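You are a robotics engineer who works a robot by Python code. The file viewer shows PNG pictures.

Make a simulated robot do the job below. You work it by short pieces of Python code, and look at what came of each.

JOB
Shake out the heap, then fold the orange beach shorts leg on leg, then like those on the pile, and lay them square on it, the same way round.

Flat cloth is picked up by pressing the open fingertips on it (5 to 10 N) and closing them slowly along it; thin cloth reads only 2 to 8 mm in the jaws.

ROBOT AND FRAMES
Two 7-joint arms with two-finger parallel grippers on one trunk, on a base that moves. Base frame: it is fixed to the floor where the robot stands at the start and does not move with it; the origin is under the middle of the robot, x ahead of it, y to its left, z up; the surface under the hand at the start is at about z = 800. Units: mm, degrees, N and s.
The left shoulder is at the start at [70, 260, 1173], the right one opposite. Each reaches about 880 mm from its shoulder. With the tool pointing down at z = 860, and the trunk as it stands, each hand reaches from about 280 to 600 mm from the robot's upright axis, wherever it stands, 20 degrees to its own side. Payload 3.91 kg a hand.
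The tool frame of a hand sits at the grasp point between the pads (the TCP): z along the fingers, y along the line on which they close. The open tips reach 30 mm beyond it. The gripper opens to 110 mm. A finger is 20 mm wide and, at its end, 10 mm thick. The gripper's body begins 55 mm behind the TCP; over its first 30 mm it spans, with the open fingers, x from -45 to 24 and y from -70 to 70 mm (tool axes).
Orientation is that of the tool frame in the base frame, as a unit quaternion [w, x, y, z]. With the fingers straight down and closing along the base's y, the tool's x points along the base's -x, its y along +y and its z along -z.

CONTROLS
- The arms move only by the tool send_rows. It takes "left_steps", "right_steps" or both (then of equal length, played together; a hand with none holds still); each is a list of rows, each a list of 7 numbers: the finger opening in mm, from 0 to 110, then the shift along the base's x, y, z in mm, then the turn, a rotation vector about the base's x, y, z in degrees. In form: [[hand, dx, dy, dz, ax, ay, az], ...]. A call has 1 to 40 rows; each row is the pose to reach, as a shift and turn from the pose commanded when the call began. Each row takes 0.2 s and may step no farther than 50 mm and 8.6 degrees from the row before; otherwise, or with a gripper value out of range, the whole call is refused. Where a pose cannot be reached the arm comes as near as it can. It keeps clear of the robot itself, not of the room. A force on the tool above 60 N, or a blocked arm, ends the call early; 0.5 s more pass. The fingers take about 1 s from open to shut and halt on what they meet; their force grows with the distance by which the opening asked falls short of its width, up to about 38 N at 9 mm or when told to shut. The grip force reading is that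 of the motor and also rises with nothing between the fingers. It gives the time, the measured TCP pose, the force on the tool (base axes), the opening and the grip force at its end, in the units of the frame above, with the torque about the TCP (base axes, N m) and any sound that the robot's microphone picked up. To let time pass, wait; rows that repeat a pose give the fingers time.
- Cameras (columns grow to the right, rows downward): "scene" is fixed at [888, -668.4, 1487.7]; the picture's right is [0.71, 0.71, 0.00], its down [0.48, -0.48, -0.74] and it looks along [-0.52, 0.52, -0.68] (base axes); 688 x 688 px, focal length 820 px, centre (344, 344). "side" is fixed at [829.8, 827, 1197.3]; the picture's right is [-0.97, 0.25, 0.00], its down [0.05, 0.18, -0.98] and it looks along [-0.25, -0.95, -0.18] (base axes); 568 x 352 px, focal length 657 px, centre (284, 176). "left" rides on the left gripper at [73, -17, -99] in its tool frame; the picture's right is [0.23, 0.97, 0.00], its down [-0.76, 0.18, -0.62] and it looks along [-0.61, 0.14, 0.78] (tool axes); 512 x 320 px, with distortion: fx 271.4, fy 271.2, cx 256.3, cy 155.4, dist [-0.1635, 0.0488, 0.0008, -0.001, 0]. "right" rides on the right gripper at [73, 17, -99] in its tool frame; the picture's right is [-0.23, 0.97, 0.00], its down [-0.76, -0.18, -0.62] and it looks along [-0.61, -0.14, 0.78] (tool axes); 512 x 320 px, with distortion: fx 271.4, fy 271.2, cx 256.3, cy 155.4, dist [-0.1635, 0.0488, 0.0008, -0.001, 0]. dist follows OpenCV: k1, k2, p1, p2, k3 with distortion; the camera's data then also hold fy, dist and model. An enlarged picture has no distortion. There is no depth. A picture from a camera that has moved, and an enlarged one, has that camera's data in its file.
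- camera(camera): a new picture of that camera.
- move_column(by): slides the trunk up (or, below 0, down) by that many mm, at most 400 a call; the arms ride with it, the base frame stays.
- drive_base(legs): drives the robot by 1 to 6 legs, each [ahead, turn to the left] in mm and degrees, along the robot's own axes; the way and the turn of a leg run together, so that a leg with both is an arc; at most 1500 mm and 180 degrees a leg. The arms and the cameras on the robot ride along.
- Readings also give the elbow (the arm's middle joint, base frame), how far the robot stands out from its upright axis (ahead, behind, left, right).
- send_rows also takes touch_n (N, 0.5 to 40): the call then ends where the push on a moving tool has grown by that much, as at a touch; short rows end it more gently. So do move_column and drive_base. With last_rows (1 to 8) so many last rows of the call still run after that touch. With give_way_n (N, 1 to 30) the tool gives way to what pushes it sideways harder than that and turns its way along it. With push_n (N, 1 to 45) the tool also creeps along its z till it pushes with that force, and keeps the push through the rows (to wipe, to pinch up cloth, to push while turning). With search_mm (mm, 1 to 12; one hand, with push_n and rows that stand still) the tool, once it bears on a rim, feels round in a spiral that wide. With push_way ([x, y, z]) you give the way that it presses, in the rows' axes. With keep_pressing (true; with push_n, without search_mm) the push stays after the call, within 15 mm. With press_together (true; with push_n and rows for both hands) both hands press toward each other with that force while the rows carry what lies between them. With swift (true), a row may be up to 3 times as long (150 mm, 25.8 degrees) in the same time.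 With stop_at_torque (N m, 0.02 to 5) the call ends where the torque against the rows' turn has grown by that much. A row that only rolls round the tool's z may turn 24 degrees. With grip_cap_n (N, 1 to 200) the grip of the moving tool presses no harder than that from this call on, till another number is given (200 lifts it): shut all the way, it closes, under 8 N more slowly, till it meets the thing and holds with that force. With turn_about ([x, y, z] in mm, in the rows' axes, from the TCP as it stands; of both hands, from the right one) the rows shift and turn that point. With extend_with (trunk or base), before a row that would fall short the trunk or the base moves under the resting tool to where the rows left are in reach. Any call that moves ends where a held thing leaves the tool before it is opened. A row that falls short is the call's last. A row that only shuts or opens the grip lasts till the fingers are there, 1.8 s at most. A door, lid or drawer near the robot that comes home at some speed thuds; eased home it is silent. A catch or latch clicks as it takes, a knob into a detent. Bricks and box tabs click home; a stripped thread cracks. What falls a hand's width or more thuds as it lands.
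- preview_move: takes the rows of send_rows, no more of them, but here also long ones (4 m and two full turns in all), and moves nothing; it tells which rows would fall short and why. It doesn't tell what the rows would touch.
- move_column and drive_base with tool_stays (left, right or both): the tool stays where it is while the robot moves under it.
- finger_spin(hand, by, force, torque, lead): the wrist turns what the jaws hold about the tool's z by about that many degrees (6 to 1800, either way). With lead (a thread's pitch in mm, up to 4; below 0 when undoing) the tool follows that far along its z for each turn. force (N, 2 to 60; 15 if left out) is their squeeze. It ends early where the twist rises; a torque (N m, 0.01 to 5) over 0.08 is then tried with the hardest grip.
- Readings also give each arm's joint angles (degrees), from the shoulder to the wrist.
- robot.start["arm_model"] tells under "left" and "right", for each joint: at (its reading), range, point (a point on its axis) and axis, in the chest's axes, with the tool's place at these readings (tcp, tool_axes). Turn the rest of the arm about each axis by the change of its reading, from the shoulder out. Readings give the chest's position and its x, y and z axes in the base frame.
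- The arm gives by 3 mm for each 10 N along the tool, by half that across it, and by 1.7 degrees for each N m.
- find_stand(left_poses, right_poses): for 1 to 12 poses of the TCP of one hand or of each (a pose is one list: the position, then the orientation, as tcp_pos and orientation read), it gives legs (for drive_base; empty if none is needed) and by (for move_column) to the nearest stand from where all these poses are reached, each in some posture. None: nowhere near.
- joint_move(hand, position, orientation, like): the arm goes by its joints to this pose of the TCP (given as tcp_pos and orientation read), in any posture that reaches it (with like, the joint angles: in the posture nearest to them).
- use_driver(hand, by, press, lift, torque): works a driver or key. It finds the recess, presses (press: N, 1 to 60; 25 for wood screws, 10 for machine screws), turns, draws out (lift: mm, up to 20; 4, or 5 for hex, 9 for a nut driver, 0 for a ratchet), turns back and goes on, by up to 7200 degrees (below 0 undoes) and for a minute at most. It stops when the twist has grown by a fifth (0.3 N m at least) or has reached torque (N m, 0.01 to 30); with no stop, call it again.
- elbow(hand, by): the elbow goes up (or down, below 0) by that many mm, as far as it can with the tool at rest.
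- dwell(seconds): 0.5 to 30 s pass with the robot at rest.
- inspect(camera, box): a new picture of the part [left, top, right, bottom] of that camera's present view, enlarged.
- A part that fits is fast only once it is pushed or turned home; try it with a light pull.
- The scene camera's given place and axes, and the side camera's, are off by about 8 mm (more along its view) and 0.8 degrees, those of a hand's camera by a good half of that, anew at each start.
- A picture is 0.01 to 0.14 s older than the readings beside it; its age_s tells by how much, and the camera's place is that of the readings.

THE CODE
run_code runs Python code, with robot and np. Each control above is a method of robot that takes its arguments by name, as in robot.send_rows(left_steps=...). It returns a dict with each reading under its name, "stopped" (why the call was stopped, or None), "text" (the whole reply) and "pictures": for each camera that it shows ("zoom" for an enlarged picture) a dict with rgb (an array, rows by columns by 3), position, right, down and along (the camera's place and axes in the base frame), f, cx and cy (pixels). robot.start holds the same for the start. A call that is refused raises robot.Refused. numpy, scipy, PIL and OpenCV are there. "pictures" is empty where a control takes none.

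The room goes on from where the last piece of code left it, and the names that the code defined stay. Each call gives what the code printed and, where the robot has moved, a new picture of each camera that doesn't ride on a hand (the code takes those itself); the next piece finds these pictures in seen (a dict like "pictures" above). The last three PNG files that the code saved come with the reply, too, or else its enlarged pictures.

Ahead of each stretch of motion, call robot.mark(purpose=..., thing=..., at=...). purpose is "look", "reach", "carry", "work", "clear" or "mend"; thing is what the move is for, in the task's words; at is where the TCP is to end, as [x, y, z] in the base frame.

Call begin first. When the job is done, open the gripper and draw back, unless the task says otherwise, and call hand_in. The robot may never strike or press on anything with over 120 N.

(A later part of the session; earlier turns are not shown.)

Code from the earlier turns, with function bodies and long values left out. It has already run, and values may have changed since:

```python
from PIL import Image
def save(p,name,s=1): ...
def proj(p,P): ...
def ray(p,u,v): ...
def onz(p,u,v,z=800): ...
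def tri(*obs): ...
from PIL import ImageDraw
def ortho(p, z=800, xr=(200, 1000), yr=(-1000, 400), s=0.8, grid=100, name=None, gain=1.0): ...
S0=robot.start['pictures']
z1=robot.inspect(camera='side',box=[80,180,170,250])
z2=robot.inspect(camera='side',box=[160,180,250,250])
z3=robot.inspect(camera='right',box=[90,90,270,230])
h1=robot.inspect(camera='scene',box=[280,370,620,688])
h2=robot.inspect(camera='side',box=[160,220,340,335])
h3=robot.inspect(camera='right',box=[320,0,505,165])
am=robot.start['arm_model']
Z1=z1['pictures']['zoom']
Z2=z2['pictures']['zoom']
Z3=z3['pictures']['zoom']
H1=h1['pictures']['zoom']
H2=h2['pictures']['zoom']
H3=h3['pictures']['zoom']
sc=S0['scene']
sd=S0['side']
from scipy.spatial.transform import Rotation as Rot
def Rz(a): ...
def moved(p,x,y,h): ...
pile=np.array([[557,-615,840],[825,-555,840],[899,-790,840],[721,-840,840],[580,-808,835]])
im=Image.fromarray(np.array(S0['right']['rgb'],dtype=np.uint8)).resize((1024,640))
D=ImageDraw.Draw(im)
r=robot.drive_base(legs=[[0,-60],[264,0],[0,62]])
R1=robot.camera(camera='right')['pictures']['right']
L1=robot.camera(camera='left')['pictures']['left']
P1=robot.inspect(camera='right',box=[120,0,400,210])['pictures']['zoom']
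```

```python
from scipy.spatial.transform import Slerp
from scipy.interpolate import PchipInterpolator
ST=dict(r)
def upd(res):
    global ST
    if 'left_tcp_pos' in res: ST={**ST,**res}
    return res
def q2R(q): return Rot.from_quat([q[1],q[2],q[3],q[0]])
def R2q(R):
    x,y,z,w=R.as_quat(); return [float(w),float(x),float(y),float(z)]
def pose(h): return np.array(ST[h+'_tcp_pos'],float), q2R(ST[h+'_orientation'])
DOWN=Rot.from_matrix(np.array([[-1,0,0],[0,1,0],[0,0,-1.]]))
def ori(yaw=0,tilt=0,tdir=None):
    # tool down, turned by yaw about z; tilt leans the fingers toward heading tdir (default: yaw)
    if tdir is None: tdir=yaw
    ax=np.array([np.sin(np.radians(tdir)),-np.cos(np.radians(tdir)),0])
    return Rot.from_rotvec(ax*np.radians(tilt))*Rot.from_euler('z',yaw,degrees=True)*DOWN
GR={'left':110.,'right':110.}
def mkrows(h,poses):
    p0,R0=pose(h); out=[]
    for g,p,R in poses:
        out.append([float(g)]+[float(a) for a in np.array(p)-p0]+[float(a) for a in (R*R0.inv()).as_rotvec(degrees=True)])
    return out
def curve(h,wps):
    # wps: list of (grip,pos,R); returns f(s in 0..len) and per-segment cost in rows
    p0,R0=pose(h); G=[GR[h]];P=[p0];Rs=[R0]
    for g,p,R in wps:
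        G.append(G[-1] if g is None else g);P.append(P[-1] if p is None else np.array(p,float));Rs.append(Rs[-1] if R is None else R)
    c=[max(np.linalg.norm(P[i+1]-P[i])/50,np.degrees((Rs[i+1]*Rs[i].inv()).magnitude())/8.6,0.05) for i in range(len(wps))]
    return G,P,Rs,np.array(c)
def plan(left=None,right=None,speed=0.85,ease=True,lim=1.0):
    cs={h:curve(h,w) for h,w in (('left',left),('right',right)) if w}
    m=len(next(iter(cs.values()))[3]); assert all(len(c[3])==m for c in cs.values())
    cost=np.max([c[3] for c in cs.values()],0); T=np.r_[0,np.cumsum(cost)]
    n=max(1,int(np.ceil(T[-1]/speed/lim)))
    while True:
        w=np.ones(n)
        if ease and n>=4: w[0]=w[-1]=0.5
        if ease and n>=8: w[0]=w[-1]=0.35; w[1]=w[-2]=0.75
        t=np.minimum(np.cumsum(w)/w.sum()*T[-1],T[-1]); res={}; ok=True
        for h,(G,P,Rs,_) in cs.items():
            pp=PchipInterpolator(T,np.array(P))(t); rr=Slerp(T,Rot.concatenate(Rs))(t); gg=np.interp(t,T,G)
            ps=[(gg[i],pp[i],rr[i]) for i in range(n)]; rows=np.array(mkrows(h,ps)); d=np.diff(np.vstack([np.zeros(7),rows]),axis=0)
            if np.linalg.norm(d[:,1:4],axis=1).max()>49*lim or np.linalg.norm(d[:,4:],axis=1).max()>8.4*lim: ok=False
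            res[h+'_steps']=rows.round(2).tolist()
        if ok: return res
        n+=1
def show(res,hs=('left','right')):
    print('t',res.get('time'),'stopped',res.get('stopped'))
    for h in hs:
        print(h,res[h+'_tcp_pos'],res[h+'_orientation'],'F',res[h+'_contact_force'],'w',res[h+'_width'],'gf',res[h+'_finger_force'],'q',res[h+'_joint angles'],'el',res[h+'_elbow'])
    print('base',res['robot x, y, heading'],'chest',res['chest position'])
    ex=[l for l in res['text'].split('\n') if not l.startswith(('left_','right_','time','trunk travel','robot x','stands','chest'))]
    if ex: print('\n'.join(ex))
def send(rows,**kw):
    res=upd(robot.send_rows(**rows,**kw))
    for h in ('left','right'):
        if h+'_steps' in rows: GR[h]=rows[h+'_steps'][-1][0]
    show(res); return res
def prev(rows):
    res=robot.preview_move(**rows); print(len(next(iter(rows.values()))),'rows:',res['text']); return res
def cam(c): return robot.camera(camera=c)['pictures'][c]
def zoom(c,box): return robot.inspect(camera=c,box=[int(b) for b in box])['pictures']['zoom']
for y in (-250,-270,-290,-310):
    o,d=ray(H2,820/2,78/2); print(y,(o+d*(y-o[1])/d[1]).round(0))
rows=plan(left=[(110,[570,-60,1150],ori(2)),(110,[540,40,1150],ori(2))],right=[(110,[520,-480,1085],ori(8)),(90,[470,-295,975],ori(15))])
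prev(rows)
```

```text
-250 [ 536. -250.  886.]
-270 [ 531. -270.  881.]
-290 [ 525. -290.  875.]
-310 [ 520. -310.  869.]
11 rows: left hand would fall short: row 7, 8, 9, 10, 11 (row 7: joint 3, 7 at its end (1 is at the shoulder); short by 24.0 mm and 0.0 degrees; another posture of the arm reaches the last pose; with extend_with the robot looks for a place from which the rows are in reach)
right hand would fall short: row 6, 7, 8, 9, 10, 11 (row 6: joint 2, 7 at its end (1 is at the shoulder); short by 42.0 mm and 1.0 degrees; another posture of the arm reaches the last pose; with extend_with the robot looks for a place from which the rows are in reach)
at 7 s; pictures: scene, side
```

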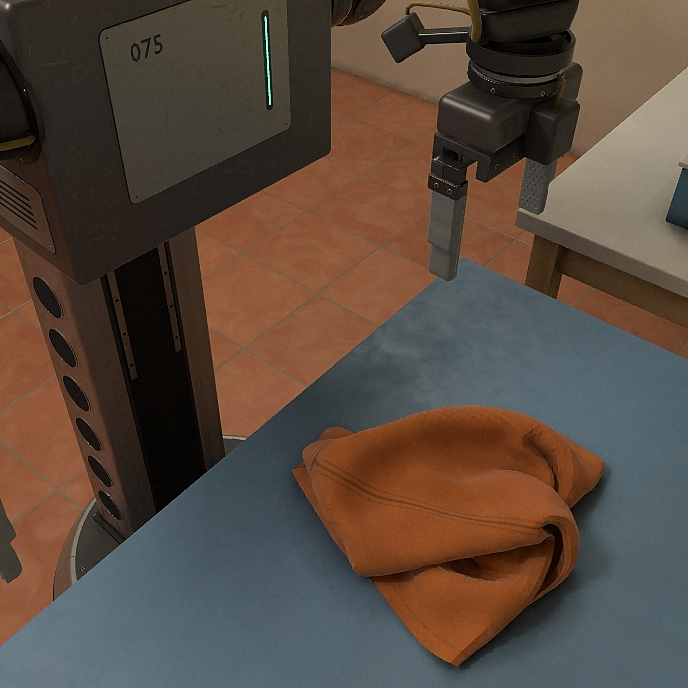

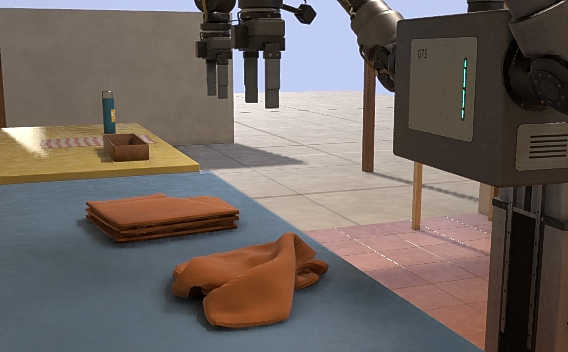

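```python
from scipy.optimize import least_squares
AM={h:{k:np.array(v,float) for k,v in am[h].items()} for h in ('left','right')}
def rotm(a,t):
    K=np.array([[0,-a[2],a[1]],[a[2],0,-a[0]],[-a[1],a[0],0]]); return np.eye(3)+np.sin(t)*K+(1-np.cos(t))*K@K
def fk(h,q,full=False):
    m=AM[h]; R=np.eye(3); t=np.zeros(3); pts=[];axs=[]
    for i in range(7):
        a=m['axis'][i]/np.linalg.norm(m['axis'][i]); p=m['point'][i]
        pts.append(R@p+t); axs.append(R@a)
        Ri=rotm(a,np.radians(q[i]-m['at'][i])); t=R@(p-Ri@p)+t; R=R@Ri
    P=R@m['tcp']+t; Rt=R@m['tool_axes'].T
    return (P,Rt,np.array(pts),np.array(axs)) if full else (P,Rt)
def chest(c=None):
    if c is None: return np.array(ST['chest position']),np.array(ST['chest axes']).T
    return np.array(c[:3],float),Rz(c[3])
def ik(h,p,R,q0,c=None,it=60,center=0.0):
    cp,cR=chest(c); pt=cR.T@(np.array(p)-cp); Rt=cR.T@R.as_matrix(); q=np.array(q0,float); lo,hi=AM[h]['range'].T
    for k in range(it):
        P,Rm,pts,axs=fk(h,q,True)
        e=np.r_[(pt-P)/200,Rot.from_matrix(Rt@Rm.T).as_rotvec()]
        J=np.vstack([np.cross(axs,P-pts).T/200,axs.T])
        Ji=J.T@np.linalg.inv(J@J.T+1e-3*np.eye(6)); dq=Ji@e
        if center and k<it-8:
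            u=(q-(lo+hi)/2)/((hi-lo)/2); dq+=(np.eye(7)-Ji@J)@(-center*u**7)
        s=np.abs(dq).max()
        if s>0.3: dq*=0.3/s
        q=np.clip(q+np.degrees(dq),lo,hi)
        if not center and np.linalg.norm(e)<1e-3: break
    P,Rm,pts,axs=fk(h,q,True)
    err=np.linalg.norm(pt-P)+200*Rot.from_matrix(Rt@Rm.T).magnitude()
    return q,err,np.minimum(q-lo,hi-q).min(),cR@pts[3]+cp
rng=np.random.default_rng(0)
def sols(h,p,R,c=None,n=14,pr=True):
    lo,hi=AM[h]['range'].T; out=[]
    for i in range(n):
        q,e,m,el=ik(h,p,R,rng.uniform(lo,hi),c,it=70,center=0.25)
        if e<3 and not any(np.abs(q-o[0]).max()<15 for o in out): out.append((q,m,el))
    out.sort(key=lambda o:-o[1])
    if pr:
        for q,m,el in out[:4]: print('   ',h,q.round(0),'margin',round(m),'elbow',el.round(0))
        if not out: print('   none')
    return out
for h in ('left','right'):
    P,R=fk(h,ST[h+'_joint angles']); cp,cR=chest(); print(cR@P+cp,ST[h+'_tcp_pos'])
for h,p,R in [('right',[490,-290,850],ori(15)),('right',[490,-290,850],ori(105)),('right',[490,-290,850],ori(15,30)),('right',[490,-290,850],ori(195)),('left',[490,-290,850],ori(15)),('left',[490,-290,850],ori(-75)),('left',[540,40,1150],ori(2)),('right',[600,-280,1380],ori(15,60))]:
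    print(h,p); sols(h,p,R)
```

```text
[ 588.46276986 -202.80010236 1143.25590924] [588.6, -202.9, 1142.8]
[ 580.60259332 -674.71883776 1125.82303483] [581.0, -674.9, 1125.3]
right [490, -290, 850]
    right [ 100.    5. -117.  127.  -63.   -7. -164.] margin 8 elbow [ 589. -473. 1224.]
right [490, -290, 850]
    right [  99.    5. -115.  127.  -65.   -7.  106.] margin 17 elbow [ 589. -475. 1219.]
right [490, -290, 850]
    right [  52.   22. -104.  141.   41. -114.   56.] margin 1 elbow [ 499. -584.  945.]
right [490, -290, 850]
    right [  99.    5. -115.  127.  -65.   -7.   16.] margin 17 elbow [ 589. -476. 1218.]
left [490, -290, 850]
   none
left [490, -290, 850]
    left [  96.  -16. -109.  103.  -68.    1.  131.] margin 7 elbow [ 552.  -81. 1203.]
left [540, 40, 1150]
    left [ 144.   35. -116.  121.  -74.   40.  171.] margin 1 elbow [ 387.  239. 1427.]
    left [-34. 146.  60. 122. -71.  41. 172.] margin 0 elbow [ 379.  233. 1437.]
right [600, -280, 1380]
   none
at 7 s; pictures: none, as the robot has not moved
```

```python
for h in ('left','right'):
    P,R,pts,axs=fk(h,np.zeros(7),True); print(h,P.round(0)); print(np.c_[pts.round(0),axs.round(2)]); print(R.round(2))
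def vfk(h,Q):
    m=AM[h]; N=len(Q); R=np.tile(np.eye(3),(N,1,1)); t=np.zeros((N,3)); pts=[];axs=[]
    for i in range(7):
        a=m['axis'][i]/np.linalg.norm(m['axis'][i]); p=m['point'][i]
        pts.append(R@p+t); axs.append(R@a)
        K=np.array([[0,-a[2],a[1]],[a[2],0,-a[0]],[-a[1],a[0],0]]); th=np.radians(Q[:,i]-m['at'][i])[:,None,None]
        Ri=np.eye(3)+np.sin(th)*K+(1-np.cos(th))*(K@K)
        t=np.einsum('nij,nj->ni',R,p-Ri@p)+t; R=R@Ri
    return R@m['tcp']+t, R@m['tool_axes'].T, np.stack(pts,1), np.stack(axs,1)
def vik(h,p,R,c=None,N=300,it=50,Q0=None):
    cp,cR=chest(c); pt=cR.T@(np.array(p,float)-cp); Rt=cR.T@R.as_matrix(); lo,hi=AM[h]['range'].T
    Q=rng.uniform(lo,hi,(N,7)) if Q0 is None else np.array(Q0,float)
    for k in range(it):
        P,Rm,pts,axs=vfk(h,Q)
        e=np.c_[(pt-P)/200,Rot.from_matrix(Rt@Rm.transpose(0,2,1)).as_rotvec()]
        J=np.concatenate([np.cross(axs,P[:,None]-pts)/200,axs],2).transpose(0,2,1)
        def sol(J): return np.einsum('nji,nj->ni',J,np.linalg.solve(J@J.transpose(0,2,1)+2e-3*np.eye(6),e[...,None])[...,0])
        dq=sol(J); blk=((Q<=lo)&(dq<0))|((Q>=hi)&(dq>0)); dq=sol(J*(~blk)[:,None,:])
        s=np.abs(dq).max(1,keepdims=True); dq*=np.minimum(1,0.5/np.maximum(s,1e-9))
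        Q=np.clip(Q+np.degrees(dq),lo,hi)
    P,Rm,pts,axs=vfk(h,Q)
    err=np.linalg.norm(pt-P,axis=1)+200*Rot.from_matrix(Rt@Rm.transpose(0,2,1)).magnitude()
    ok=err<3; Q=Q[ok]; return Q,np.minimum(Q-lo,hi-Q).min(1),pts[ok][:,3]@cR.T+cp
def sols(h,p,R,c=None,N=250,k=4):
    Q,m,el=vik(h,p,R,c,N); out=[]
    for i in np.argsort(-m):
        if not any(np.abs(Q[i]-Q[j]).max()<45 for j in out): out.append(i)
    for i in out[:k]: print('   ',Q[i].round(0),'margin',round(m[i]),'elbow',el[i].round(0))
    if not out: print('    none')
import time; t0=time.time()
for dz in (0,200):
  c=[132,-228,1173+dz,2.3]
  for h,p,o in [('right',[490,-290,850],(15,0)),('right',[490,-290,850],(105,0)),('right',[490,-290,850],(15,30)),('left',[490,-290,850],(15,0)),('left',[490,-290,850],(-75,0)),('left',[490,-290,850],(-15,30)),('right',[620,-280,1380],(15,60)),('right',[620,-280,1380],(15,90)),('right',[620,-280,1380],(105,0))]:
    print(dz,h,p,o); sols(h,p,ori(*o),c)
print(time.time()-t0)
```

```text
left [  70.  260. -878.]
[[  70.  188.    0.    0.   -1.    0.]
 [  70.  260.   -0.    1.    0.    0.]
 [  70.  260. -114.   -0.    0.    1.]
 [ 101.  260. -379.    0.   -1.    0.]
 [  70.  260. -611.    1.    0.   -0.]
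 [  70.  260. -688.    0.   -1.    0.]
 [  70.  260. -743.    0.    0.    1.]]
[[-1. -0. -0.]
 [-0.  1. -0.]
 [ 0. -0. -1.]]
right [  70. -260. -878.]
[[  70. -188.    0.    0.   -1.    0.]
 [  70. -260.    0.   -1.    0.   -0.]
 [  70. -260. -113.    0.   -0.   -1.]
 [ 101. -260. -378.   -0.   -1.    0.]
 [  70. -260. -610.   -1.    0.   -0.]
 [  70. -260. -688.   -0.   -1.    0.]
 [  70. -260. -743.    0.   -0.   -1.]]
[[-1. -0.  0.]
 [-0.  1. -0.]
 [-0. -0. -1.]]
0 right [490, -290, 850] (15, 0)
    [ 113.   -5. -135.  127.  -39.   -6. -163.] margin 9 elbow [ 564. -417. 1299.]
0 right [490, -290, 850] (105, 0)
    [ 100.    4. -117.  127.  -62.   -7.  106.] margin 17 elbow [ 588. -471. 1227.]
0 right [490, -290, 850] (15, 30)
    [  64.   18. -120.  141.   55. -112.   58.] margin 3 elbow [ 539. -562.  996.]
    [  -8.  -21.  -12.  141.  -50. -113.   34.] margin 2 elbow [ 185. -347.  820.]
    [ 100.  -18. -130.  143.  -83.  -44. -117.] margin 1 elbow [ 557. -331. 1215.]
0 left [490, -290, 850] (15, 0)
    [  92.  -14. -104.  102.  -75.   -1. -141.] margin 9 elbow [ 555.  -74. 1178.]
0 left [490, -290, 850] (-75, 0)
    [  92.  -14. -104.  102.  -75.   -1.  129.] margin 9 elbow [ 555.  -74. 1178.]
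0 left [490, -290, 850] (-15, 30)
    [  27.   -3.  -72.  121.    1. -115.   56.] margin 0 elbow [375.  -6. 843.]
0 right [620, -280, 1380] (15, 60)
    none
0 right [620, -280, 1380] (15, 90)
    [ 160.   13. -108.  132.  -73.  -35. -157.] margin 10 elbow [ 352. -539. 1522.]
0 right [620, -280, 1380] (105, 0)
    [ 149.   -0. -146.   55.   65.  109.  171.] margin 1 elbow [ 428. -459. 1485.]
200 right [490, -290, 850] (15, 0)
    [  -0.   -1.  -32.  104.   -2. -104.   21.] margin 11 elbow [ 236. -464.  995.]
    [  10.    7.  -56.  102.   48. -107.   -4.] margin 8 elbow [ 295. -504. 1003.]
    [  58.   11. -102.   98.  -76.  -34.  163.] margin 8 elbow [ 530. -517. 1168.]
    [  -2.  -14.   -7.  101.  -55. -108.   47.] margin 7 elbow [ 224. -389. 1006.]
200 right [490, -290, 850] (105, 0)
    [  69.    7. -120.  100.  -61.  -26.   80.] margin 23 elbow [ 561. -488. 1224.]
    [   0.    0.  -33.  104.    1. -104.  -70.] margin 11 elbow [ 239. -468.  995.]
    [  10.    7.  -56.  102.   49. -107.  -94.] margin 8 elbow [ 296. -504. 1003.]
    [  -2.  -16.   -3.  100.  -62. -109.  -39.] margin 6 elbow [ 227. -377. 1009.]
200 right [490, -290, 850] (15, 30)
    [ 18.  22. -88. 111.  50. -77.  26.] margin 33 elbow [ 330. -596. 1030.]
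    [  44.   21. -100.  111.  -48.  -77.  137.] margin 33 elbow [ 465. -583. 1107.]
    [ 30.  27. -94. 112.   9. -79.  74.] margin 32 elbow [ 392. -621. 1068.]
    [-12.  -0. -44. 110.  56. -63. -29.] margin 23 elbow [ 157. -466.  998.]
200 left [490, -290, 850] (15, 0)
    [  12.  -11.  -54.   84.   17. -100.   51.] margin 12 elbow [ 286.  -59. 1018.]
    [   9.  -14.  -39.   83.  -28. -100.   82.] margin 9 elbow [ 277.  -74. 1019.]
    [  19.  -14.  -70.   74.   74. -104.    9.] margin 9 elbow [ 323.  -83. 1037.]
    [  67.  -16. -119.   77.  -64.  -16. -163.] margin 7 elbow [ 519.  -83. 1222.]
200 left [490, -290, 850] (-75, 0)
    [  12.  -11.  -56.   84.   22. -100.  -43.] margin 12 elbow [ 289.  -59. 1018.]
    [  59.  -13. -105.   74.  -74.  -26.   99.] margin 10 elbow [ 504.  -65. 1182.]
    [  19.  -14.  -69.   75.   72. -103.  -79.] margin 9 elbow [ 321.  -81. 1036.]
    [   9.  -16.  -35.   81.  -43. -101.    2.] margin 7 elbow [ 280.  -82. 1023.]
200 left [490, -290, 850] (-15, 30)
    [ 29.   5. -90.  95.  -2. -82.  77.] margin 28 elbow [ 376.   44. 1041.]
    [ 21.   1. -91.  93.  46. -79.  29.] margin 24 elbow [ 329.   19. 1020.]
    [ 38.   1. -91.  92. -49. -79. 126.] margin 24 elbow [ 423.   18. 1072.]
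    [  3.  -9. -67.  89.  66. -64. -18.] margin 14 elbow [ 223.  -54. 1005.]
200 right [620, -280, 1380] (15, 60)
    [ 158.    1. -129.  138.  -46.  -27. -153.] margin 6 elbow [ 373. -463. 1716.]
200 right [620, -280, 1380] (15, 90)
    none
200 right [620, -280, 1380] (105, 0)
    [ 144.    5. -122.   95.  -60.   51.   76.] margin 24 elbow [ 451. -482. 1668.]
1.2768971920013428
at 7 s; pictures: none, as the robot has not moved
```

```python
def best(h,p,R,c,N=40,nat=True):
    lo,hi=AM[h]['range'].T
    Q0=np.array([30,25,-50,80,0,-60,0])+rng.uniform(-1,1,(N,7))*[50,40,60,50,70,50,150]
    Q,m,el=vik(h,p,R,c,it=30,Q0=np.clip(Q0,lo,hi))
    if not len(Q): return -1,None
    i=np.argmax(m); return m[i],Q[i]
ys=[-600,-500,-400,-300,-200,-100,0,100,200]
for zc,z,o in [(1430,830,(0,0)),(1350,830,(0,0)),(1270,830,(0,0)),(1350,830,(0,25)),(1270,830,(0,25)),(1200,830,(0,35)),(1430,1380,(0,75)),(1350,1330,(0,75))]:
    print('chest',zc,'z',z,'ori',o,' y:',ys)
    for x in (800,700,600,500,400,300,230):
        print('  x',x,' '.join('%4d'%best('right',[x,y,z],ori(*o),[0,0,zc,0])[0] for y in ys))
```

```text
chest 1430 z 830 ori (0, 0)  y: [-600, -500, -400, -300, -200, -100, 0, 100, 200]
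  x 800   -1   -1   -1   -1   -1   -1   -1   -1   -1
  x 700   -1   -1   -1   -1   -1   -1   -1   -1   -1
  x 600   -1   -1   23   30   25   12   -1   -1   -1
  x 500   23   42   36   29   27   26   14   -1   -1
  x 400   40   42   27   22   23   22   18    7   -1
  x 300   47   43   43   27   26   25   22   11   -1
  x 230   57   47   38   33   29   26   24   15    0
chest 1350 z 830 ori (0, 0)  y: [-600, -500, -400, -300, -200, -100, 0, 100, 200]
  x 800   -1   -1   -1   -1   -1   -1   -1   -1   -1
  x 700   -1   -1   -1   -1   -1   -1   -1   -1   -1
  x 600   -1   33   30   27   25   20    7   -1   -1
  x 500   32   33   27   17   13   19   17    2   -1
  x 400   37   35   13   24   14   10   13    7   -1
  x 300   43   37   28   19   11   10   11   12   -1
  x 230   47   33   23   16   15   11   10   11    1
chest 1270 z 830 ori (0, 0)  y: [-600, -500, -400, -300, -200, -100, 0, 100, 200]
  x 800   -1   -1   -1   -1   -1   -1   -1   -1   -1
  x 700   -1   -1    8   26   21   -1   -1   -1   -1
  x 600   29   23   13   18   12   14    9   -1   -1
  x 500   12   21    7   24   14   10    7    2   -1
  x 400   26   13   23    5    1    0    4    4   -1
  x 300   30   28   17    2    5   18   13    3   -1
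  x 230   36   20    8    2    3   10    1    0    0
chest 1350 z 830 ori (0, 25)  y: [-600, -500, -400, -300, -200, -100, 0, 100, 200]
  x 800   -1   -1   -1   -1   -1   -1   -1   -1   -1
  x 700   -1   -1   36   40   35   22   -1   -1   -1
  x 600   40   53   48   45   41   36   22    4   -1
  x 500   56   54   50   39   41   37   27   13   -1
  x 400   58   45   36   31   32   31   27   18    2
  x 300   48   34   24   20   21   24   19   19    4
  x 230   44   30   21   15   16   18   14   14    3
chest 1270 z 830 ori (0, 25)  y: [-600, -500, -400, -300, -200, -100, 0, 100, 200]
  x 800   -1   -1   -1   -1   -1   -1   -1   -1   -1
  x 700   -1   40   41   38   35   28   13   -1   -1
  x 600   46   38   37   38   26   25   21    8   -1
  x 500   45   44   31   31   23   21   21   13   -1
  x 400   47   33   23   17   18   16   13   14    2
  x 300   36   22   11    5    6   11    6    6    4
  x 230   32   17    6    0    1    7    0    1    3
chest 1200 z 830 ori (0, 35)  y: [-600, -500, -400, -300, -200, -100, 0, 100, 200]
  x 800   -1   -1   32   37   32   19   -1   -1   -1
  x 700   42   47   40   36   36   31   21    4   -1
  x 600   51   44   45   25   27   26   22   12   -1
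  x 500   50   36   27   22   21   18   15   16    2
  x 400   36   22   11    5    6    9    5    5    3
  x 300   27   12    0   -1   -1    1   -1   -1    1
  x 230   25    8   -1   -1   -1   -1   -1   -1   -1
chest 1430 z 1380 ori (0, 75)  y: [-600, -500, -400, -300, -200, -100, 0, 100, 200]
  x 800   47   59   59   56   53   40   26   10   -1
  x 700   62   49   40   35   36   32   29   17    0
  x 600   44   29   19   13   14   15   11   11    3
  x 500   28   12    0   -1   -1    0   -1   -1    0
  x 400   18    0   -1   -1   -1   -1   -1   -1   -1
  x 300   12   -1   -1   -1   -1   -1   -1   -1   -1
  x 230   10   -1   -1   -1   -1   -1   -1   -1   -1
chest 1350 z 1330 ori (0, 75)  y: [-600, -500, -400, -300, -200, -100, 0, 100, 200]
  x 800   47   60   57   54   49   39   26    9   -1
  x 700   58   48   40   35   33   29   27   16    0
  x 600   43   29   19   13   14   12    9   10    2
  x 500   29   12    1   -1   -1    0   -1   -1    0
  x 400   18    0   -1   -1   -1   -1   -1   -1   -1
  x 300   12   -1   -1   -1   -1   -1   -1   -1   -1
  x 230    2   -1   -1   -1   -1   -1   -1   -1   -1
at 7 s; pictures: none, as the robot has not moved
```

```python
c=[132,-228,1425,2.3]
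for h,p,o in [('right',[455,-305,965],(15,15)),('right',[445,-305,965],(15,25)),('right',[500,-290,860],(15,15)),('right',[500,-290,860],(15,25)),('right',[600,-290,1050],(15,35)),('right',[720,-300,1250],(15,60)),('right',[780,-300,1400],(15,80)),
              ('left',[600,30,1120],(-10,45)),('left',[620,0,1150],(-25,60)),('left',[760,-200,1200],(-30,80))]:
    print(h,p,o); sols(h,p,ori(*o),c)
```

```text
right [455, -305, 965] (15, 15)
    [  -1.   14.  -47.  125.    0. -102.   36.] margin 13 elbow [ 230. -555. 1052.]
    [  76.    1. -128.  124.  -71.  -46. -158.] margin 13 elbow [ 574. -449. 1314.]
    [ -12.   -6.  -16.  124.  -47. -103.   46.] margin 12 elbow [ 159. -436. 1052.]
    [  30.   22.  -97.  124.   62. -104.   24.] margin 11 elbow [ 395. -594. 1111.]
right [445, -305, 965] (15, 25)
    [ -9.   6. -26. 127. -64. -95.  77.] margin 17 elbow [ 182. -511. 1047.]
    [  50.   19. -129.  127.   62.  -95.   54.] margin 17 elbow [ 481. -578. 1174.]
    [  8.  25. -61. 128. -17. -94.  69.] margin 16 elbow [ 279. -615. 1075.]
    [  76.  -15. -143.  127.  -80.  -57. -128.] margin 4 elbow [ 552. -355. 1317.]
right [500, -290, 860] (15, 15)
    [  9.  13. -44.  99. -48. -80.  81.] margin 35 elbow [ 294. -547. 1059.]
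    [  1.  11. -45. 101.   2. -82.  32.] margin 33 elbow [ 242. -532. 1049.]
    [ -2.   1. -46.  98.  54. -79. -21.] margin 24 elbow [ 219. -469. 1046.]
    [  49.   15. -102.   97.  -60.  -55.  148.] margin 24 elbow [ 494. -545. 1178.]
right [500, -290, 860] (15, 25)
    [  44.   20. -103.  102.  -39.  -68.  129.] margin 42 elbow [ 467. -577. 1159.]
    [  6.  18. -64. 103.  22. -73.  32.] margin 41 elbow [ 268. -575. 1061.]
    [ 24.  24. -80. 103. -15. -73.  84.] margin 41 elbow [ 366. -607. 1100.]
    [ -9.   1. -41. 102.  42. -65. -16.] margin 24 elbow [ 175. -472. 1047.]
right [600, -290, 1050] (15, 35)
    [ 14.  12. -42. 122.  -1. -93.  34.] margin 22 elbow [ 325. -539. 1067.]
    [ 30.  20. -74. 121.  49. -95.  15.] margin 20 elbow [ 408. -580. 1114.]
    [  7.  -5. -15. 120. -53. -95.  53.] margin 18 elbow [ 283. -441. 1055.]
    [  99.   -4. -141.  121.  -49.  -49. -165.] margin 6 elbow [ 586. -426. 1460.]
right [720, -300, 1250] (15, 60)
    [ 45.  17. -60. 123.  52. -91.   2.] margin 21 elbow [ 486. -561. 1173.]
    [ 27.  -2. -17. 123. -25. -90.  31.] margin 21 elbow [ 410. -453. 1103.]
    [ 29. -21.   9. 122. -73. -93.  48.] margin 2 elbow [ 404. -346. 1129.]
    [ 125.    1. -146.  123.  -35.  -53. -172.] margin 0 elbow [ 536. -458. 1621.]
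right [780, -300, 1400] (15, 80)
    [ 55.  13. -27. 117. -56. -77.  84.] margin 27 elbow [ 536. -543. 1236.]
    [100.  29. -90. 117. -54. -65. 144.] margin 27 elbow [ 559. -627. 1486.]
    [ 46.   6. -24. 118. -17. -79.  38.] margin 26 elbow [ 504. -503. 1183.]
    [ 44.   1. -30. 118.  28. -79.  -6.] margin 24 elbow [ 494. -463. 1172.]
left [600, 30, 1120] (-10, 45)
    [  4. -14.   6. 135.  18. -96. -41.] margin 9 elbow [ 252.  -51. 1060.]
    [  97.   44. -131.  135.  -31.  -62.  141.] margin 9 elbow [ 470.  293. 1439.]
    [ 68.  50. -85. 136. -67. -61. 146.] margin 8 elbow [ 428.  315. 1326.]
    [ 14.  24. -38. 136.  69. -94. -34.] margin 8 elbow [ 293.  177. 1088.]
left [620, 0, 1150] (-25, 60)
    [ 58.  60. -91. 134.  -0. -50.  76.] margin 10 elbow [ 363.  354. 1310.]
    [  88.   52. -136.  134.   28.  -50.   75.] margin 10 elbow [ 426.  332. 1394.]
    [ 28.  53. -45. 134. -28. -50.  77.] margin 10 elbow [ 314.  329. 1218.]
    [ 13.  26.  -2. 134. -74. -50.  79.] margin 10 elbow [ 292.  203. 1099.]
left [760, -200, 1200] (-30, 80)
    [ 62.  26. -91. 105.  21. -44.  60.] margin 39 elbow [ 498.  183. 1256.]
    [ 32.  14. -46. 105.  -2. -42.  33.] margin 37 elbow [ 407.  113. 1122.]
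    [  92.   15. -138.  103.   41.  -52.   89.] margin 9 elbow [ 560.  127. 1412.]
    [ 17. -21.   0. 104. -30. -47.  -3.] margin 2 elbow [ 328.  -97. 1096.]
at 7 s; pictures: none, as the robot has not moved
```

```python
robot.mark(purpose='reach',thing='heap (orange beach shorts)',at=[450,-305,965])
res=upd(robot.move_column(by=245)); show(res)
sols('left',[720,40,1220],ori(-25,65))
Q,m,el=vik('left',[720,40,1220],ori(-25,65),Q0=[[40,35,-55,120,0,-55,50]]); print(Q,m,el)
try:
    res=upd(robot.joint_move(hand='left',position=[720,40,1220],orientation=R2q(ori(-25,65)),like=Q[0].tolist())); show(res)
    res=upd(robot.joint_move(hand='right',position=[450,-305,965],orientation=R2q(ori(15,20)),like=[2,18,-52,126,-5,-98,45])); show(res)
except robot.Refused as e: print('refused',e)
R2=cam('right'); save(R2,'r2.png',2)
```

```text
t 10.8 stopped None
left [588.5, -203.1, 1387.3] [-0.001, -0.02, 1.0, 0.001] F [0.2, 0.0, -0.2] w 110.2 gf 0.1 q [150.2, -6.5, -133.8, 99.9, -27.7, 51.2, -158.2] el [399.0, -21.0, 1731.0]
right [580.7, -674.9, 1369.1] [0.001, -0.019, 1.0, 0.003] F [-0.3, 0.1, -0.1] w 110.2 gf 0.0 q [-17.8, 136.8, 17.0, 109.5, -65.0, 38.5, 133.2] el [337.0, -732.0, 1677.0]
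base [136.9, -226.1, 2.5] chest [132.7, -227.6, 1417.8]
    [ 33.  42. -20. 120. -55. -38.  81.] margin 24 elbow [ 365.  287. 1193.]
    [ 58.  59. -65. 121. -26. -35.  88.] margin 23 elbow [ 374.  351. 1312.]
    [  98.   57. -122.  121.    1.  -34.   96.] margin 23 elbow [ 408.  348. 1432.]
    [  34.  -13.   12.  119.   74. -109. -103.] margin 6 elbow [ 426.  -35. 1127.]
[[ 47.31824105  54.92460544 -48.36688573 120.46892144 -34.56138394
  -35.73994975  85.98032498]] [23.53107856] [[ 367.73783344  339.13552495 1272.68431442]]
t 15.9 stopped None
left [720.1, 39.4, 1219.8] [0.524, 0.183, 0.824, -0.117] F [0.4, 0.5, -0.1] w 110.2 gf 0.1 q [47.0, 54.6, -47.7, 120.4, -35.2, -35.7, 86.0] el [368.0, 338.0, 1271.0]
right [581.0, -674.7, 1370.6] [0.001, -0.02, 1.0, 0.003] F [0.2, 0.1, 0.1] w 110.2 gf 0.0 q [-17.8, 136.9, 17.0, 109.3, -65.0, 38.6, 133.0] el [337.0, -731.0, 1678.0]
base [136.9, -226.1, 2.5] chest [132.5, -227.2, 1417.8]
t 20.3 stopped None
left [720.2, 40.0, 1219.7] [0.524, 0.183, 0.824, -0.117] F [0.1, 0.4, -0.5] w 110.2 gf 0.1 q [47.1, 54.7, -47.7, 120.4, -35.2, -35.6, 86.0] el [368.0, 338.0, 1271.0]
right [450.0, -305.0, 965.2] [0.17, -0.128, 0.977, 0.023] F [-0.2, -0.2, 0.3] w 110.2 gf 0.1 q [1.2, 18.8, -52.1, 128.0, -4.9, -98.7, 47.2] el [243.0, -582.0, 1052.0]
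base [136.9, -226.1, 2.5] chest [132.5, -226.9, 1417.3]
at 20 s; pictures: scene, side, r2.png
```

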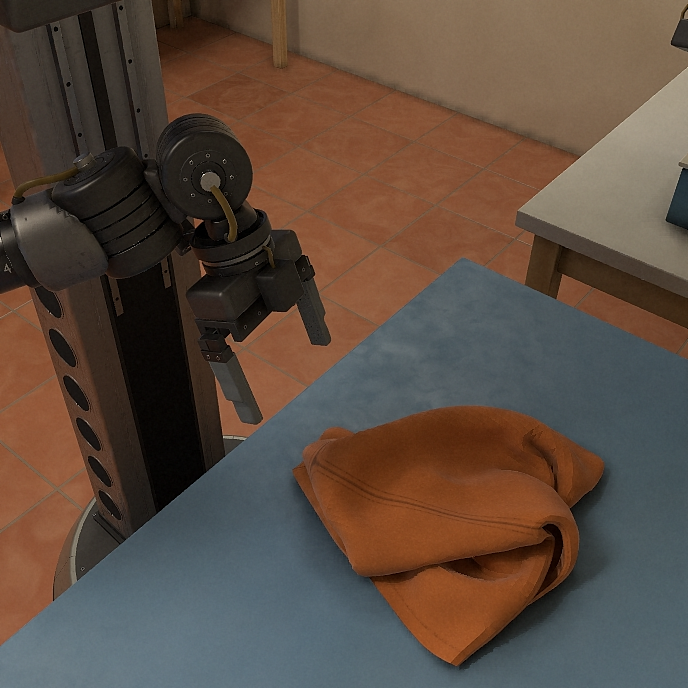

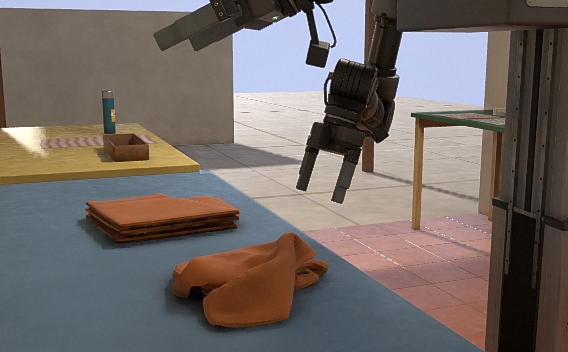

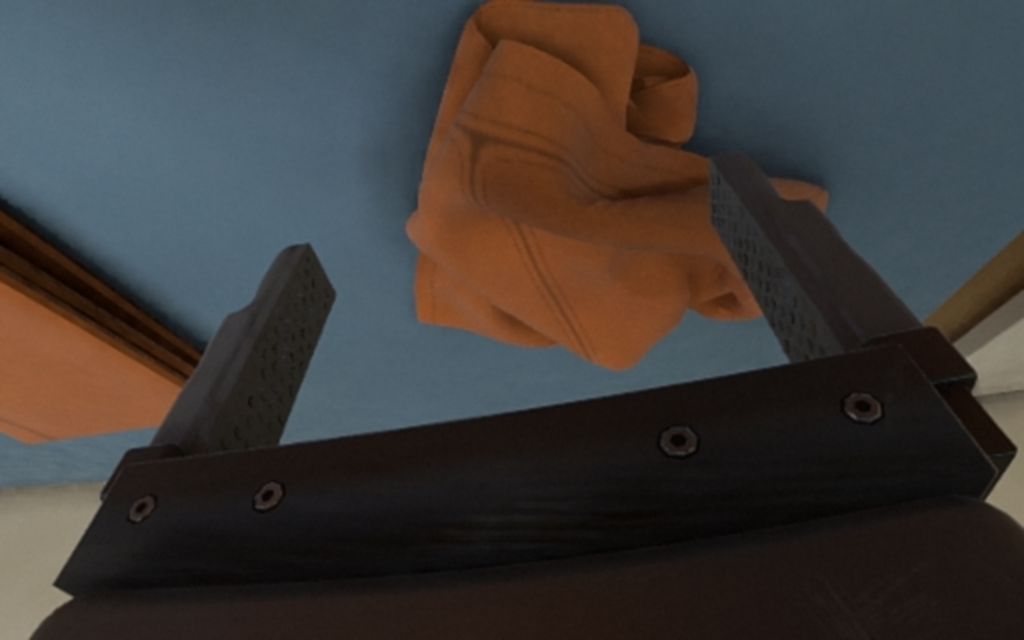

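```python
G1=zoom('right',[195,0,375,125]); 
Image.fromarray(np.clip(G1['rgb']*1.4,0,255).astype(np.uint8)).resize((1280,800),Image.LANCZOS).save('g1.png')
G2=zoom('side',[255,222,335,298]); save(G2,'g2.png',2)
G3=zoom('scene',[285,395,425,535]); save(G3,'g3.png',1.3)
```

```text
at 20 s; pictures: g1.png, g2.png, g3.png
```

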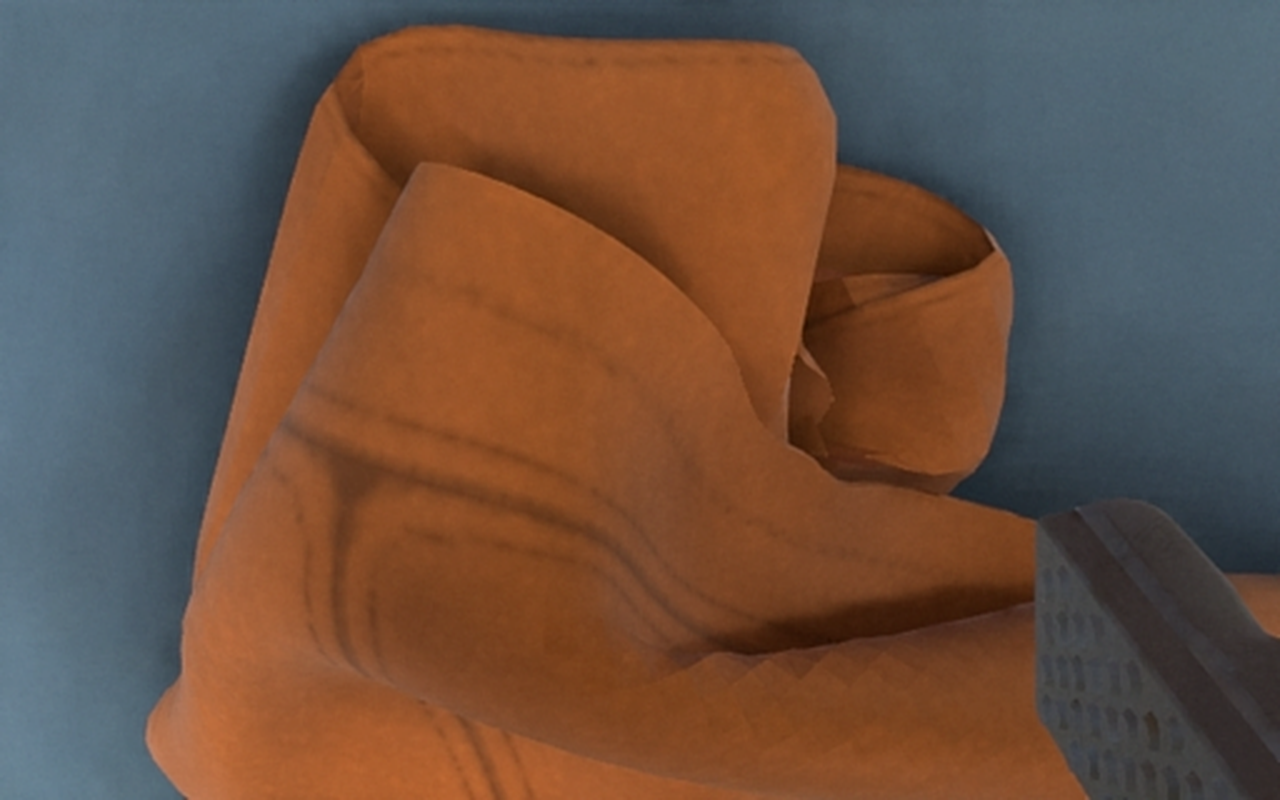

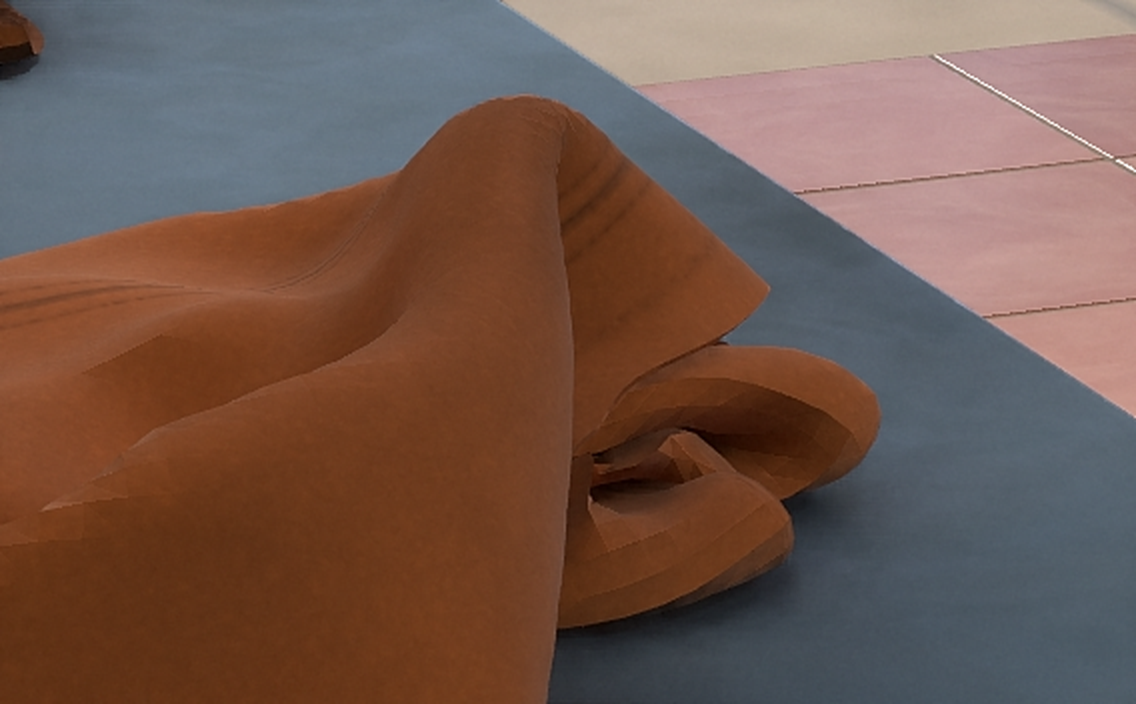

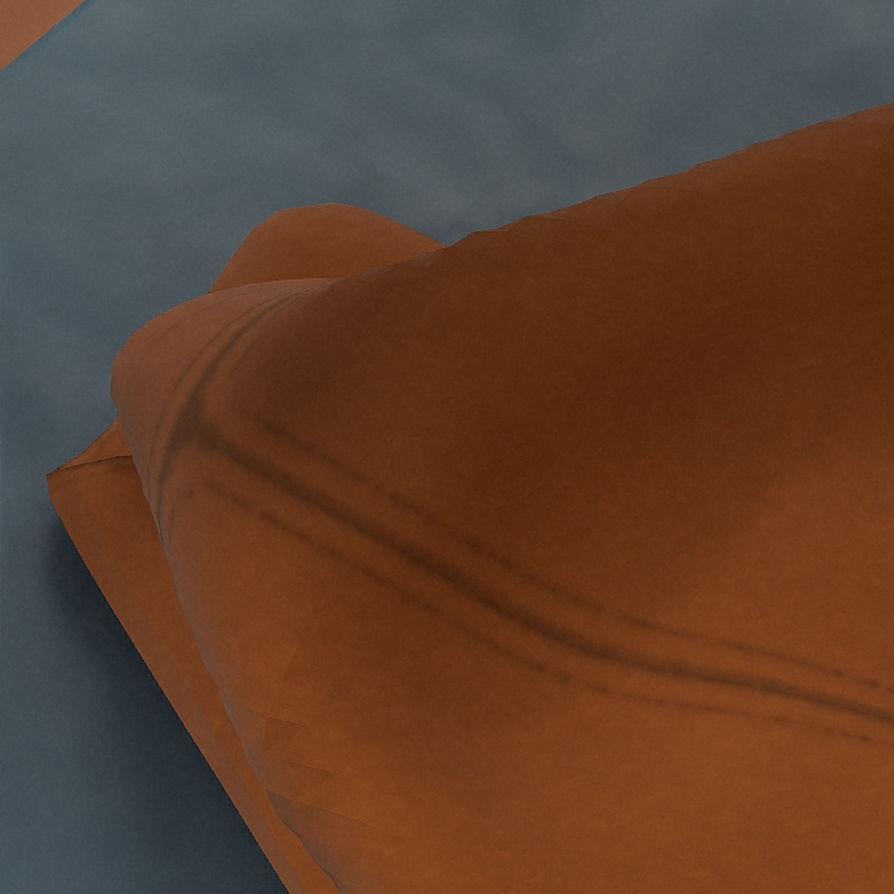

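```python
print(G1['rgb'].shape,G2['rgb'].shape,G3['rgb'].shape)
g1=lambda u,v:(G1,u/2.5,v/2.5); g2=lambda u,v:(G2,u/2,v/2); g3=lambda u,v:(G3,u/1.3,v/1.3)
print('tip',tri(g1(422,163),g2(770,290)), tri(g1(422,163),g2(770,290),g3(112,385)))
print('junction',tri(g1(350,470),g3(195,435)), tri(g1(350,470),g3(195,435),(H3,410/2,222/2)))
print('hem corner',tri(g1(330,92),g3(47,475)))
print('loop2',tri(g1(1000,250),g2(785,505)))
# waist edge and band seam: match curves between right camera and side camera
def match(pa,ca,pb,cb):
    cb=np.array(cb,float); cb=np.vstack([np.linspace(cb[i],cb[i+1],20) for i in range(len(cb)-1)])
    for a in ca:
        b=min((tri(pa(*a),pb(*b)) for b in cb),key=lambda t:t[1][0]); print(a,b)
print('waist edge'); match(g1,[(422,163),(530,193),(640,255),(725,340),(790,445)],g2,[(770,290),(725,335),(640,380),(600,430),(575,460)])
print('band seam'); match(g1,[(350,455),(480,490),(590,530),(650,590),(710,645)],g3,[(160,520),(175,450),(205,390),(235,335),(280,295)])
for v in (500,600,700):
    print([ (o+d*(z-o[2])/d[2]).round(0) for o,d in [ray(*g1(560,v))] for z in (850,865,880)])
```

```text
(320, 512, 3) (352, 568, 3) (688, 688, 3)
tip (array([ 469.8, -298.7,  827. ]), [3.5, 3.5]) (array([ 468.2, -303.8,  825.2]), [6.5, 3.6, 5.5])
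junction (array([ 498.3, -313.3,  846.7]), [5.2, 5.2]) (array([ 497.8, -312.5,  846.8]), [4.6, 5.9, 1.7])
hem corner (array([ 464.1, -314.6,  807.6]), [5.9, 5.9])
loop2 (array([ 493.6, -206.4,  814.5]), [5.6, 5.6])
waist edge
(422, 163) (array([ 469.8, -298.7,  827. ]), [3.5, 3.5])
(530, 193) (array([ 473.1, -284.5,  831. ]), [4.8, 4.8])
(640, 255) (array([ 478.5, -268.8,  836.3]), [4.3, 4.3])
(725, 340) (array([ 485.2, -255.2,  842.2]), [1.8, 1.8])
(790, 445) (array([ 505.1, -239.4,  838.1]), [0.1, 0.1])
band seam
(350, 455) (array([ 493.3, -308.7,  853.1]), [0.0, 0.0])
(480, 490) (array([ 493.8, -293.3,  858.3]), [2.8, 2.8])
(590, 530) (array([ 494.8, -285.4,  860.8]), [11.1, 11.1])
(650, 590) (array([ 497.4, -282.5,  867. ]), [16.6, 16.6])
(710, 645) (array([ 499.4, -279.8,  873.1]), [22.0, 22.0])
[array([ 505., -277.,  850.]), array([ 492., -280.,  865.]), array([ 479., -283.,  880.])]
[array([ 525., -275.,  850.]), array([ 511., -278.,  865.]), array([ 496., -282.,  880.])]
[array([ 549., -273.,  850.]), array([ 532., -276.,  865.]), array([ 516., -280.,  880.])]
at 20 s; pictures: none, as the robot has not moved
```

```python
Rg=ori(73,6,-10)
rows=plan(right=[(85,[508,-279,925],ori(60,8,0)),(80,[515,-277,870],Rg)])
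prev(rows)
robot.mark(purpose='reach',thing='heap, at the waistband',at=[515,-277,870])
send(rows)
R3=cam('right'); save(R3,'r3.png',2)
save(zoom('side',[235,185,355,300]),'g2.png',2)
```

```text
9 rows: right hand would fall short: row 5, 6, 7 (row 5: the arm would meet the robot's body; short by 12.0 mm and 7.0 degrees; another posture of the arm reaches the last pose; with extend_with the robot looks for a place from which the rows are in reach)
t 21.7 stopped None
left [720.2, 40.0, 1219.8] [0.524, 0.183, 0.824, -0.117] F [0.5, 0.2, -0.3] w 110.2 gf 0.0 q [47.1, 54.7, -47.7, 120.4, -35.2, -35.6, 86.0] el [368.0, 338.0, 1271.0]
right [489.8, -286.8, 950.7] [0.111, -0.348, 0.931, -0.01] F [-0.3, 0.0, 0.0] w 92.2 gf 0.0 q [0.5, 6.7, -40.2, 118.0, -2.3, -102.7, 4.4] el [240.0, -507.0, 1039.0]
base [137.0, -226.1, 2.5] chest [132.5, -226.9, 1417.3]
right hand out of reach, approached as far as the arm can: row 5 (row 5: the arm would meet the robot's body; short by 12.0 mm and 7.0 degrees)
right joints allow a turn about the tool's z of: [180.0, 0.0]
at 22 s; pictures: scene, side, r3.png, g2.png
```

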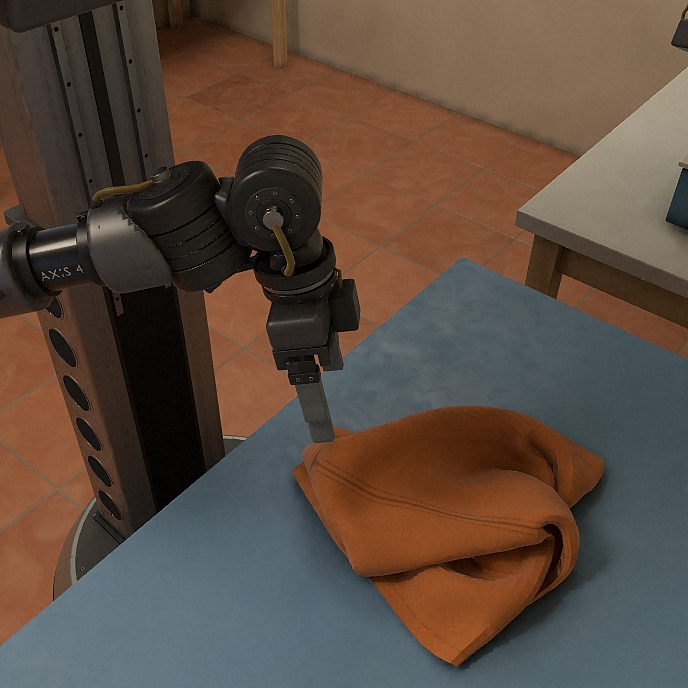

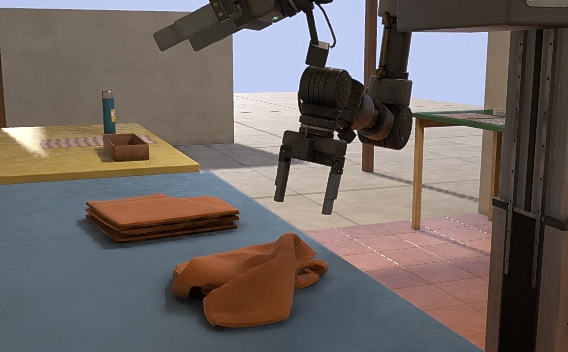

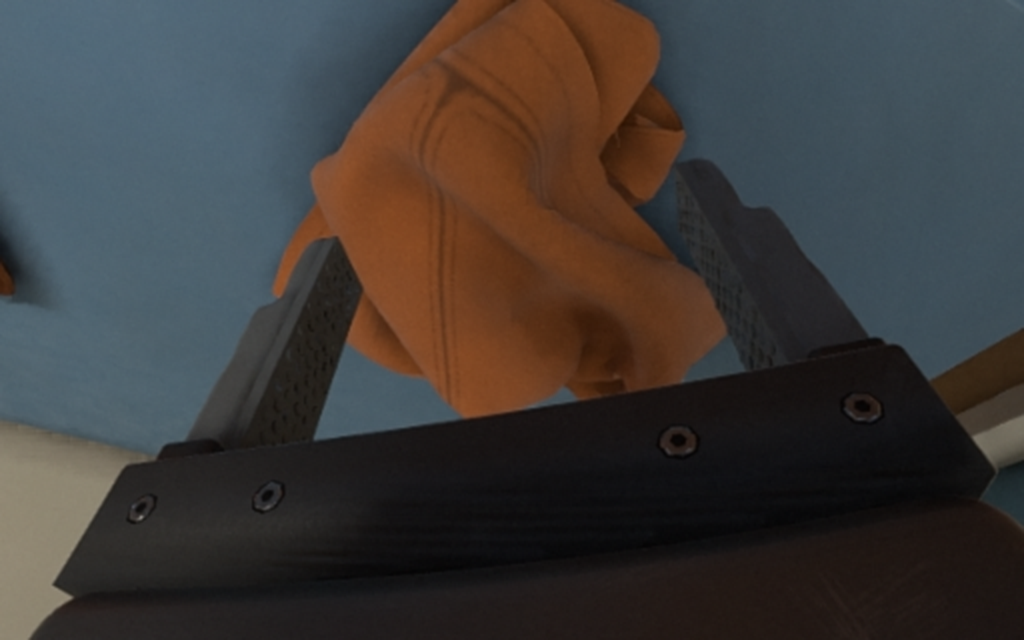

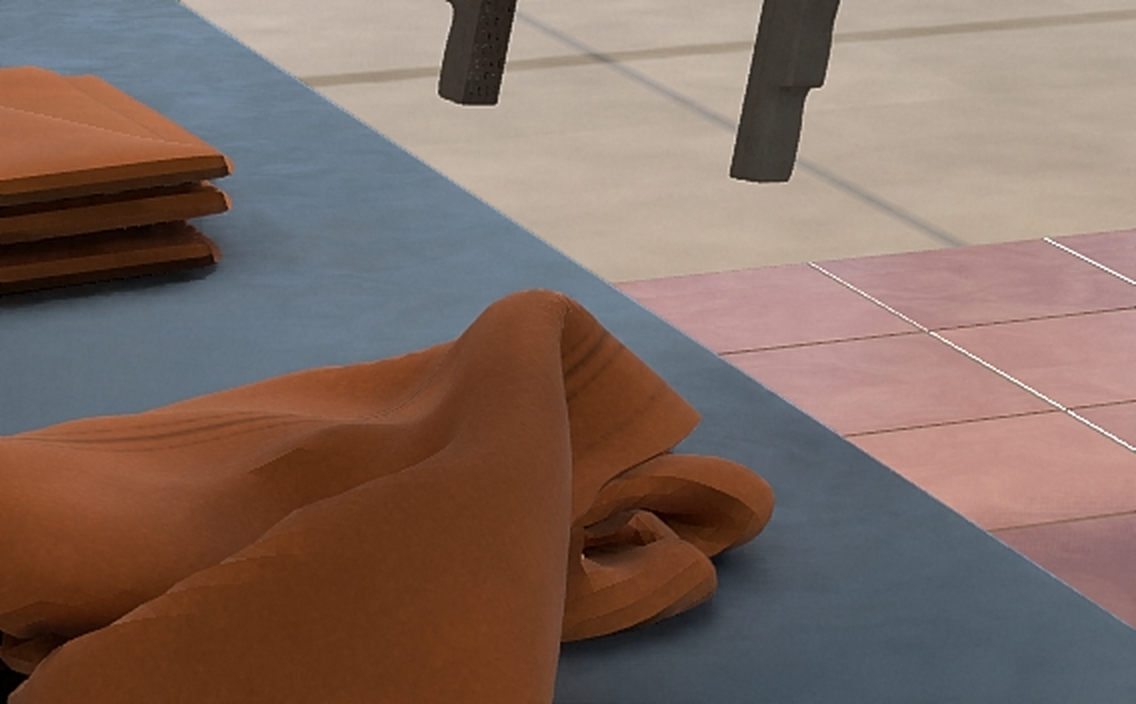

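```python
GR['right']=92.
def okprev(rows,quiet=False):
    res=robot.preview_move(**rows); t=res['text']
    if not quiet or 'short' in t: print(len(next(iter(rows.values()))),'rows:',t)
    return 'fall short' not in t and 'short by' not in t
def go(rows,**kw):
    if not okprev(rows): print('NOT SENT'); return None
    return send(rows,**kw)
Rg=ori(73,20)
tip=np.array([518,-275,842]); tcp=tip-30*Rg.apply([0,0,1]); print(tcp)
rows=plan(right=[(82,tcp+[-6,-8,42],ori(62,19)),(80,tcp,Rg)])
robot.mark(purpose='reach',thing='heap, at the waistband',at=tcp.tolist())
if go(rows):
    R3=cam('right'); save(R3,'r3.png',2)
    save(zoom('side',[235,185,355,300]),'g2.png',2)
```

```text
[ 515.00008963 -284.81226469  870.19077862]
6 rows: right hand would fall short: row 5, 6 (row 5: the arm would meet the robot's body; short by 25.0 mm and 7.0 degrees; another posture of the arm reaches the last pose; with extend_with the robot looks for a place from which the rows are in reach)
NOT SENT
at 22 s; pictures: scene, side
```

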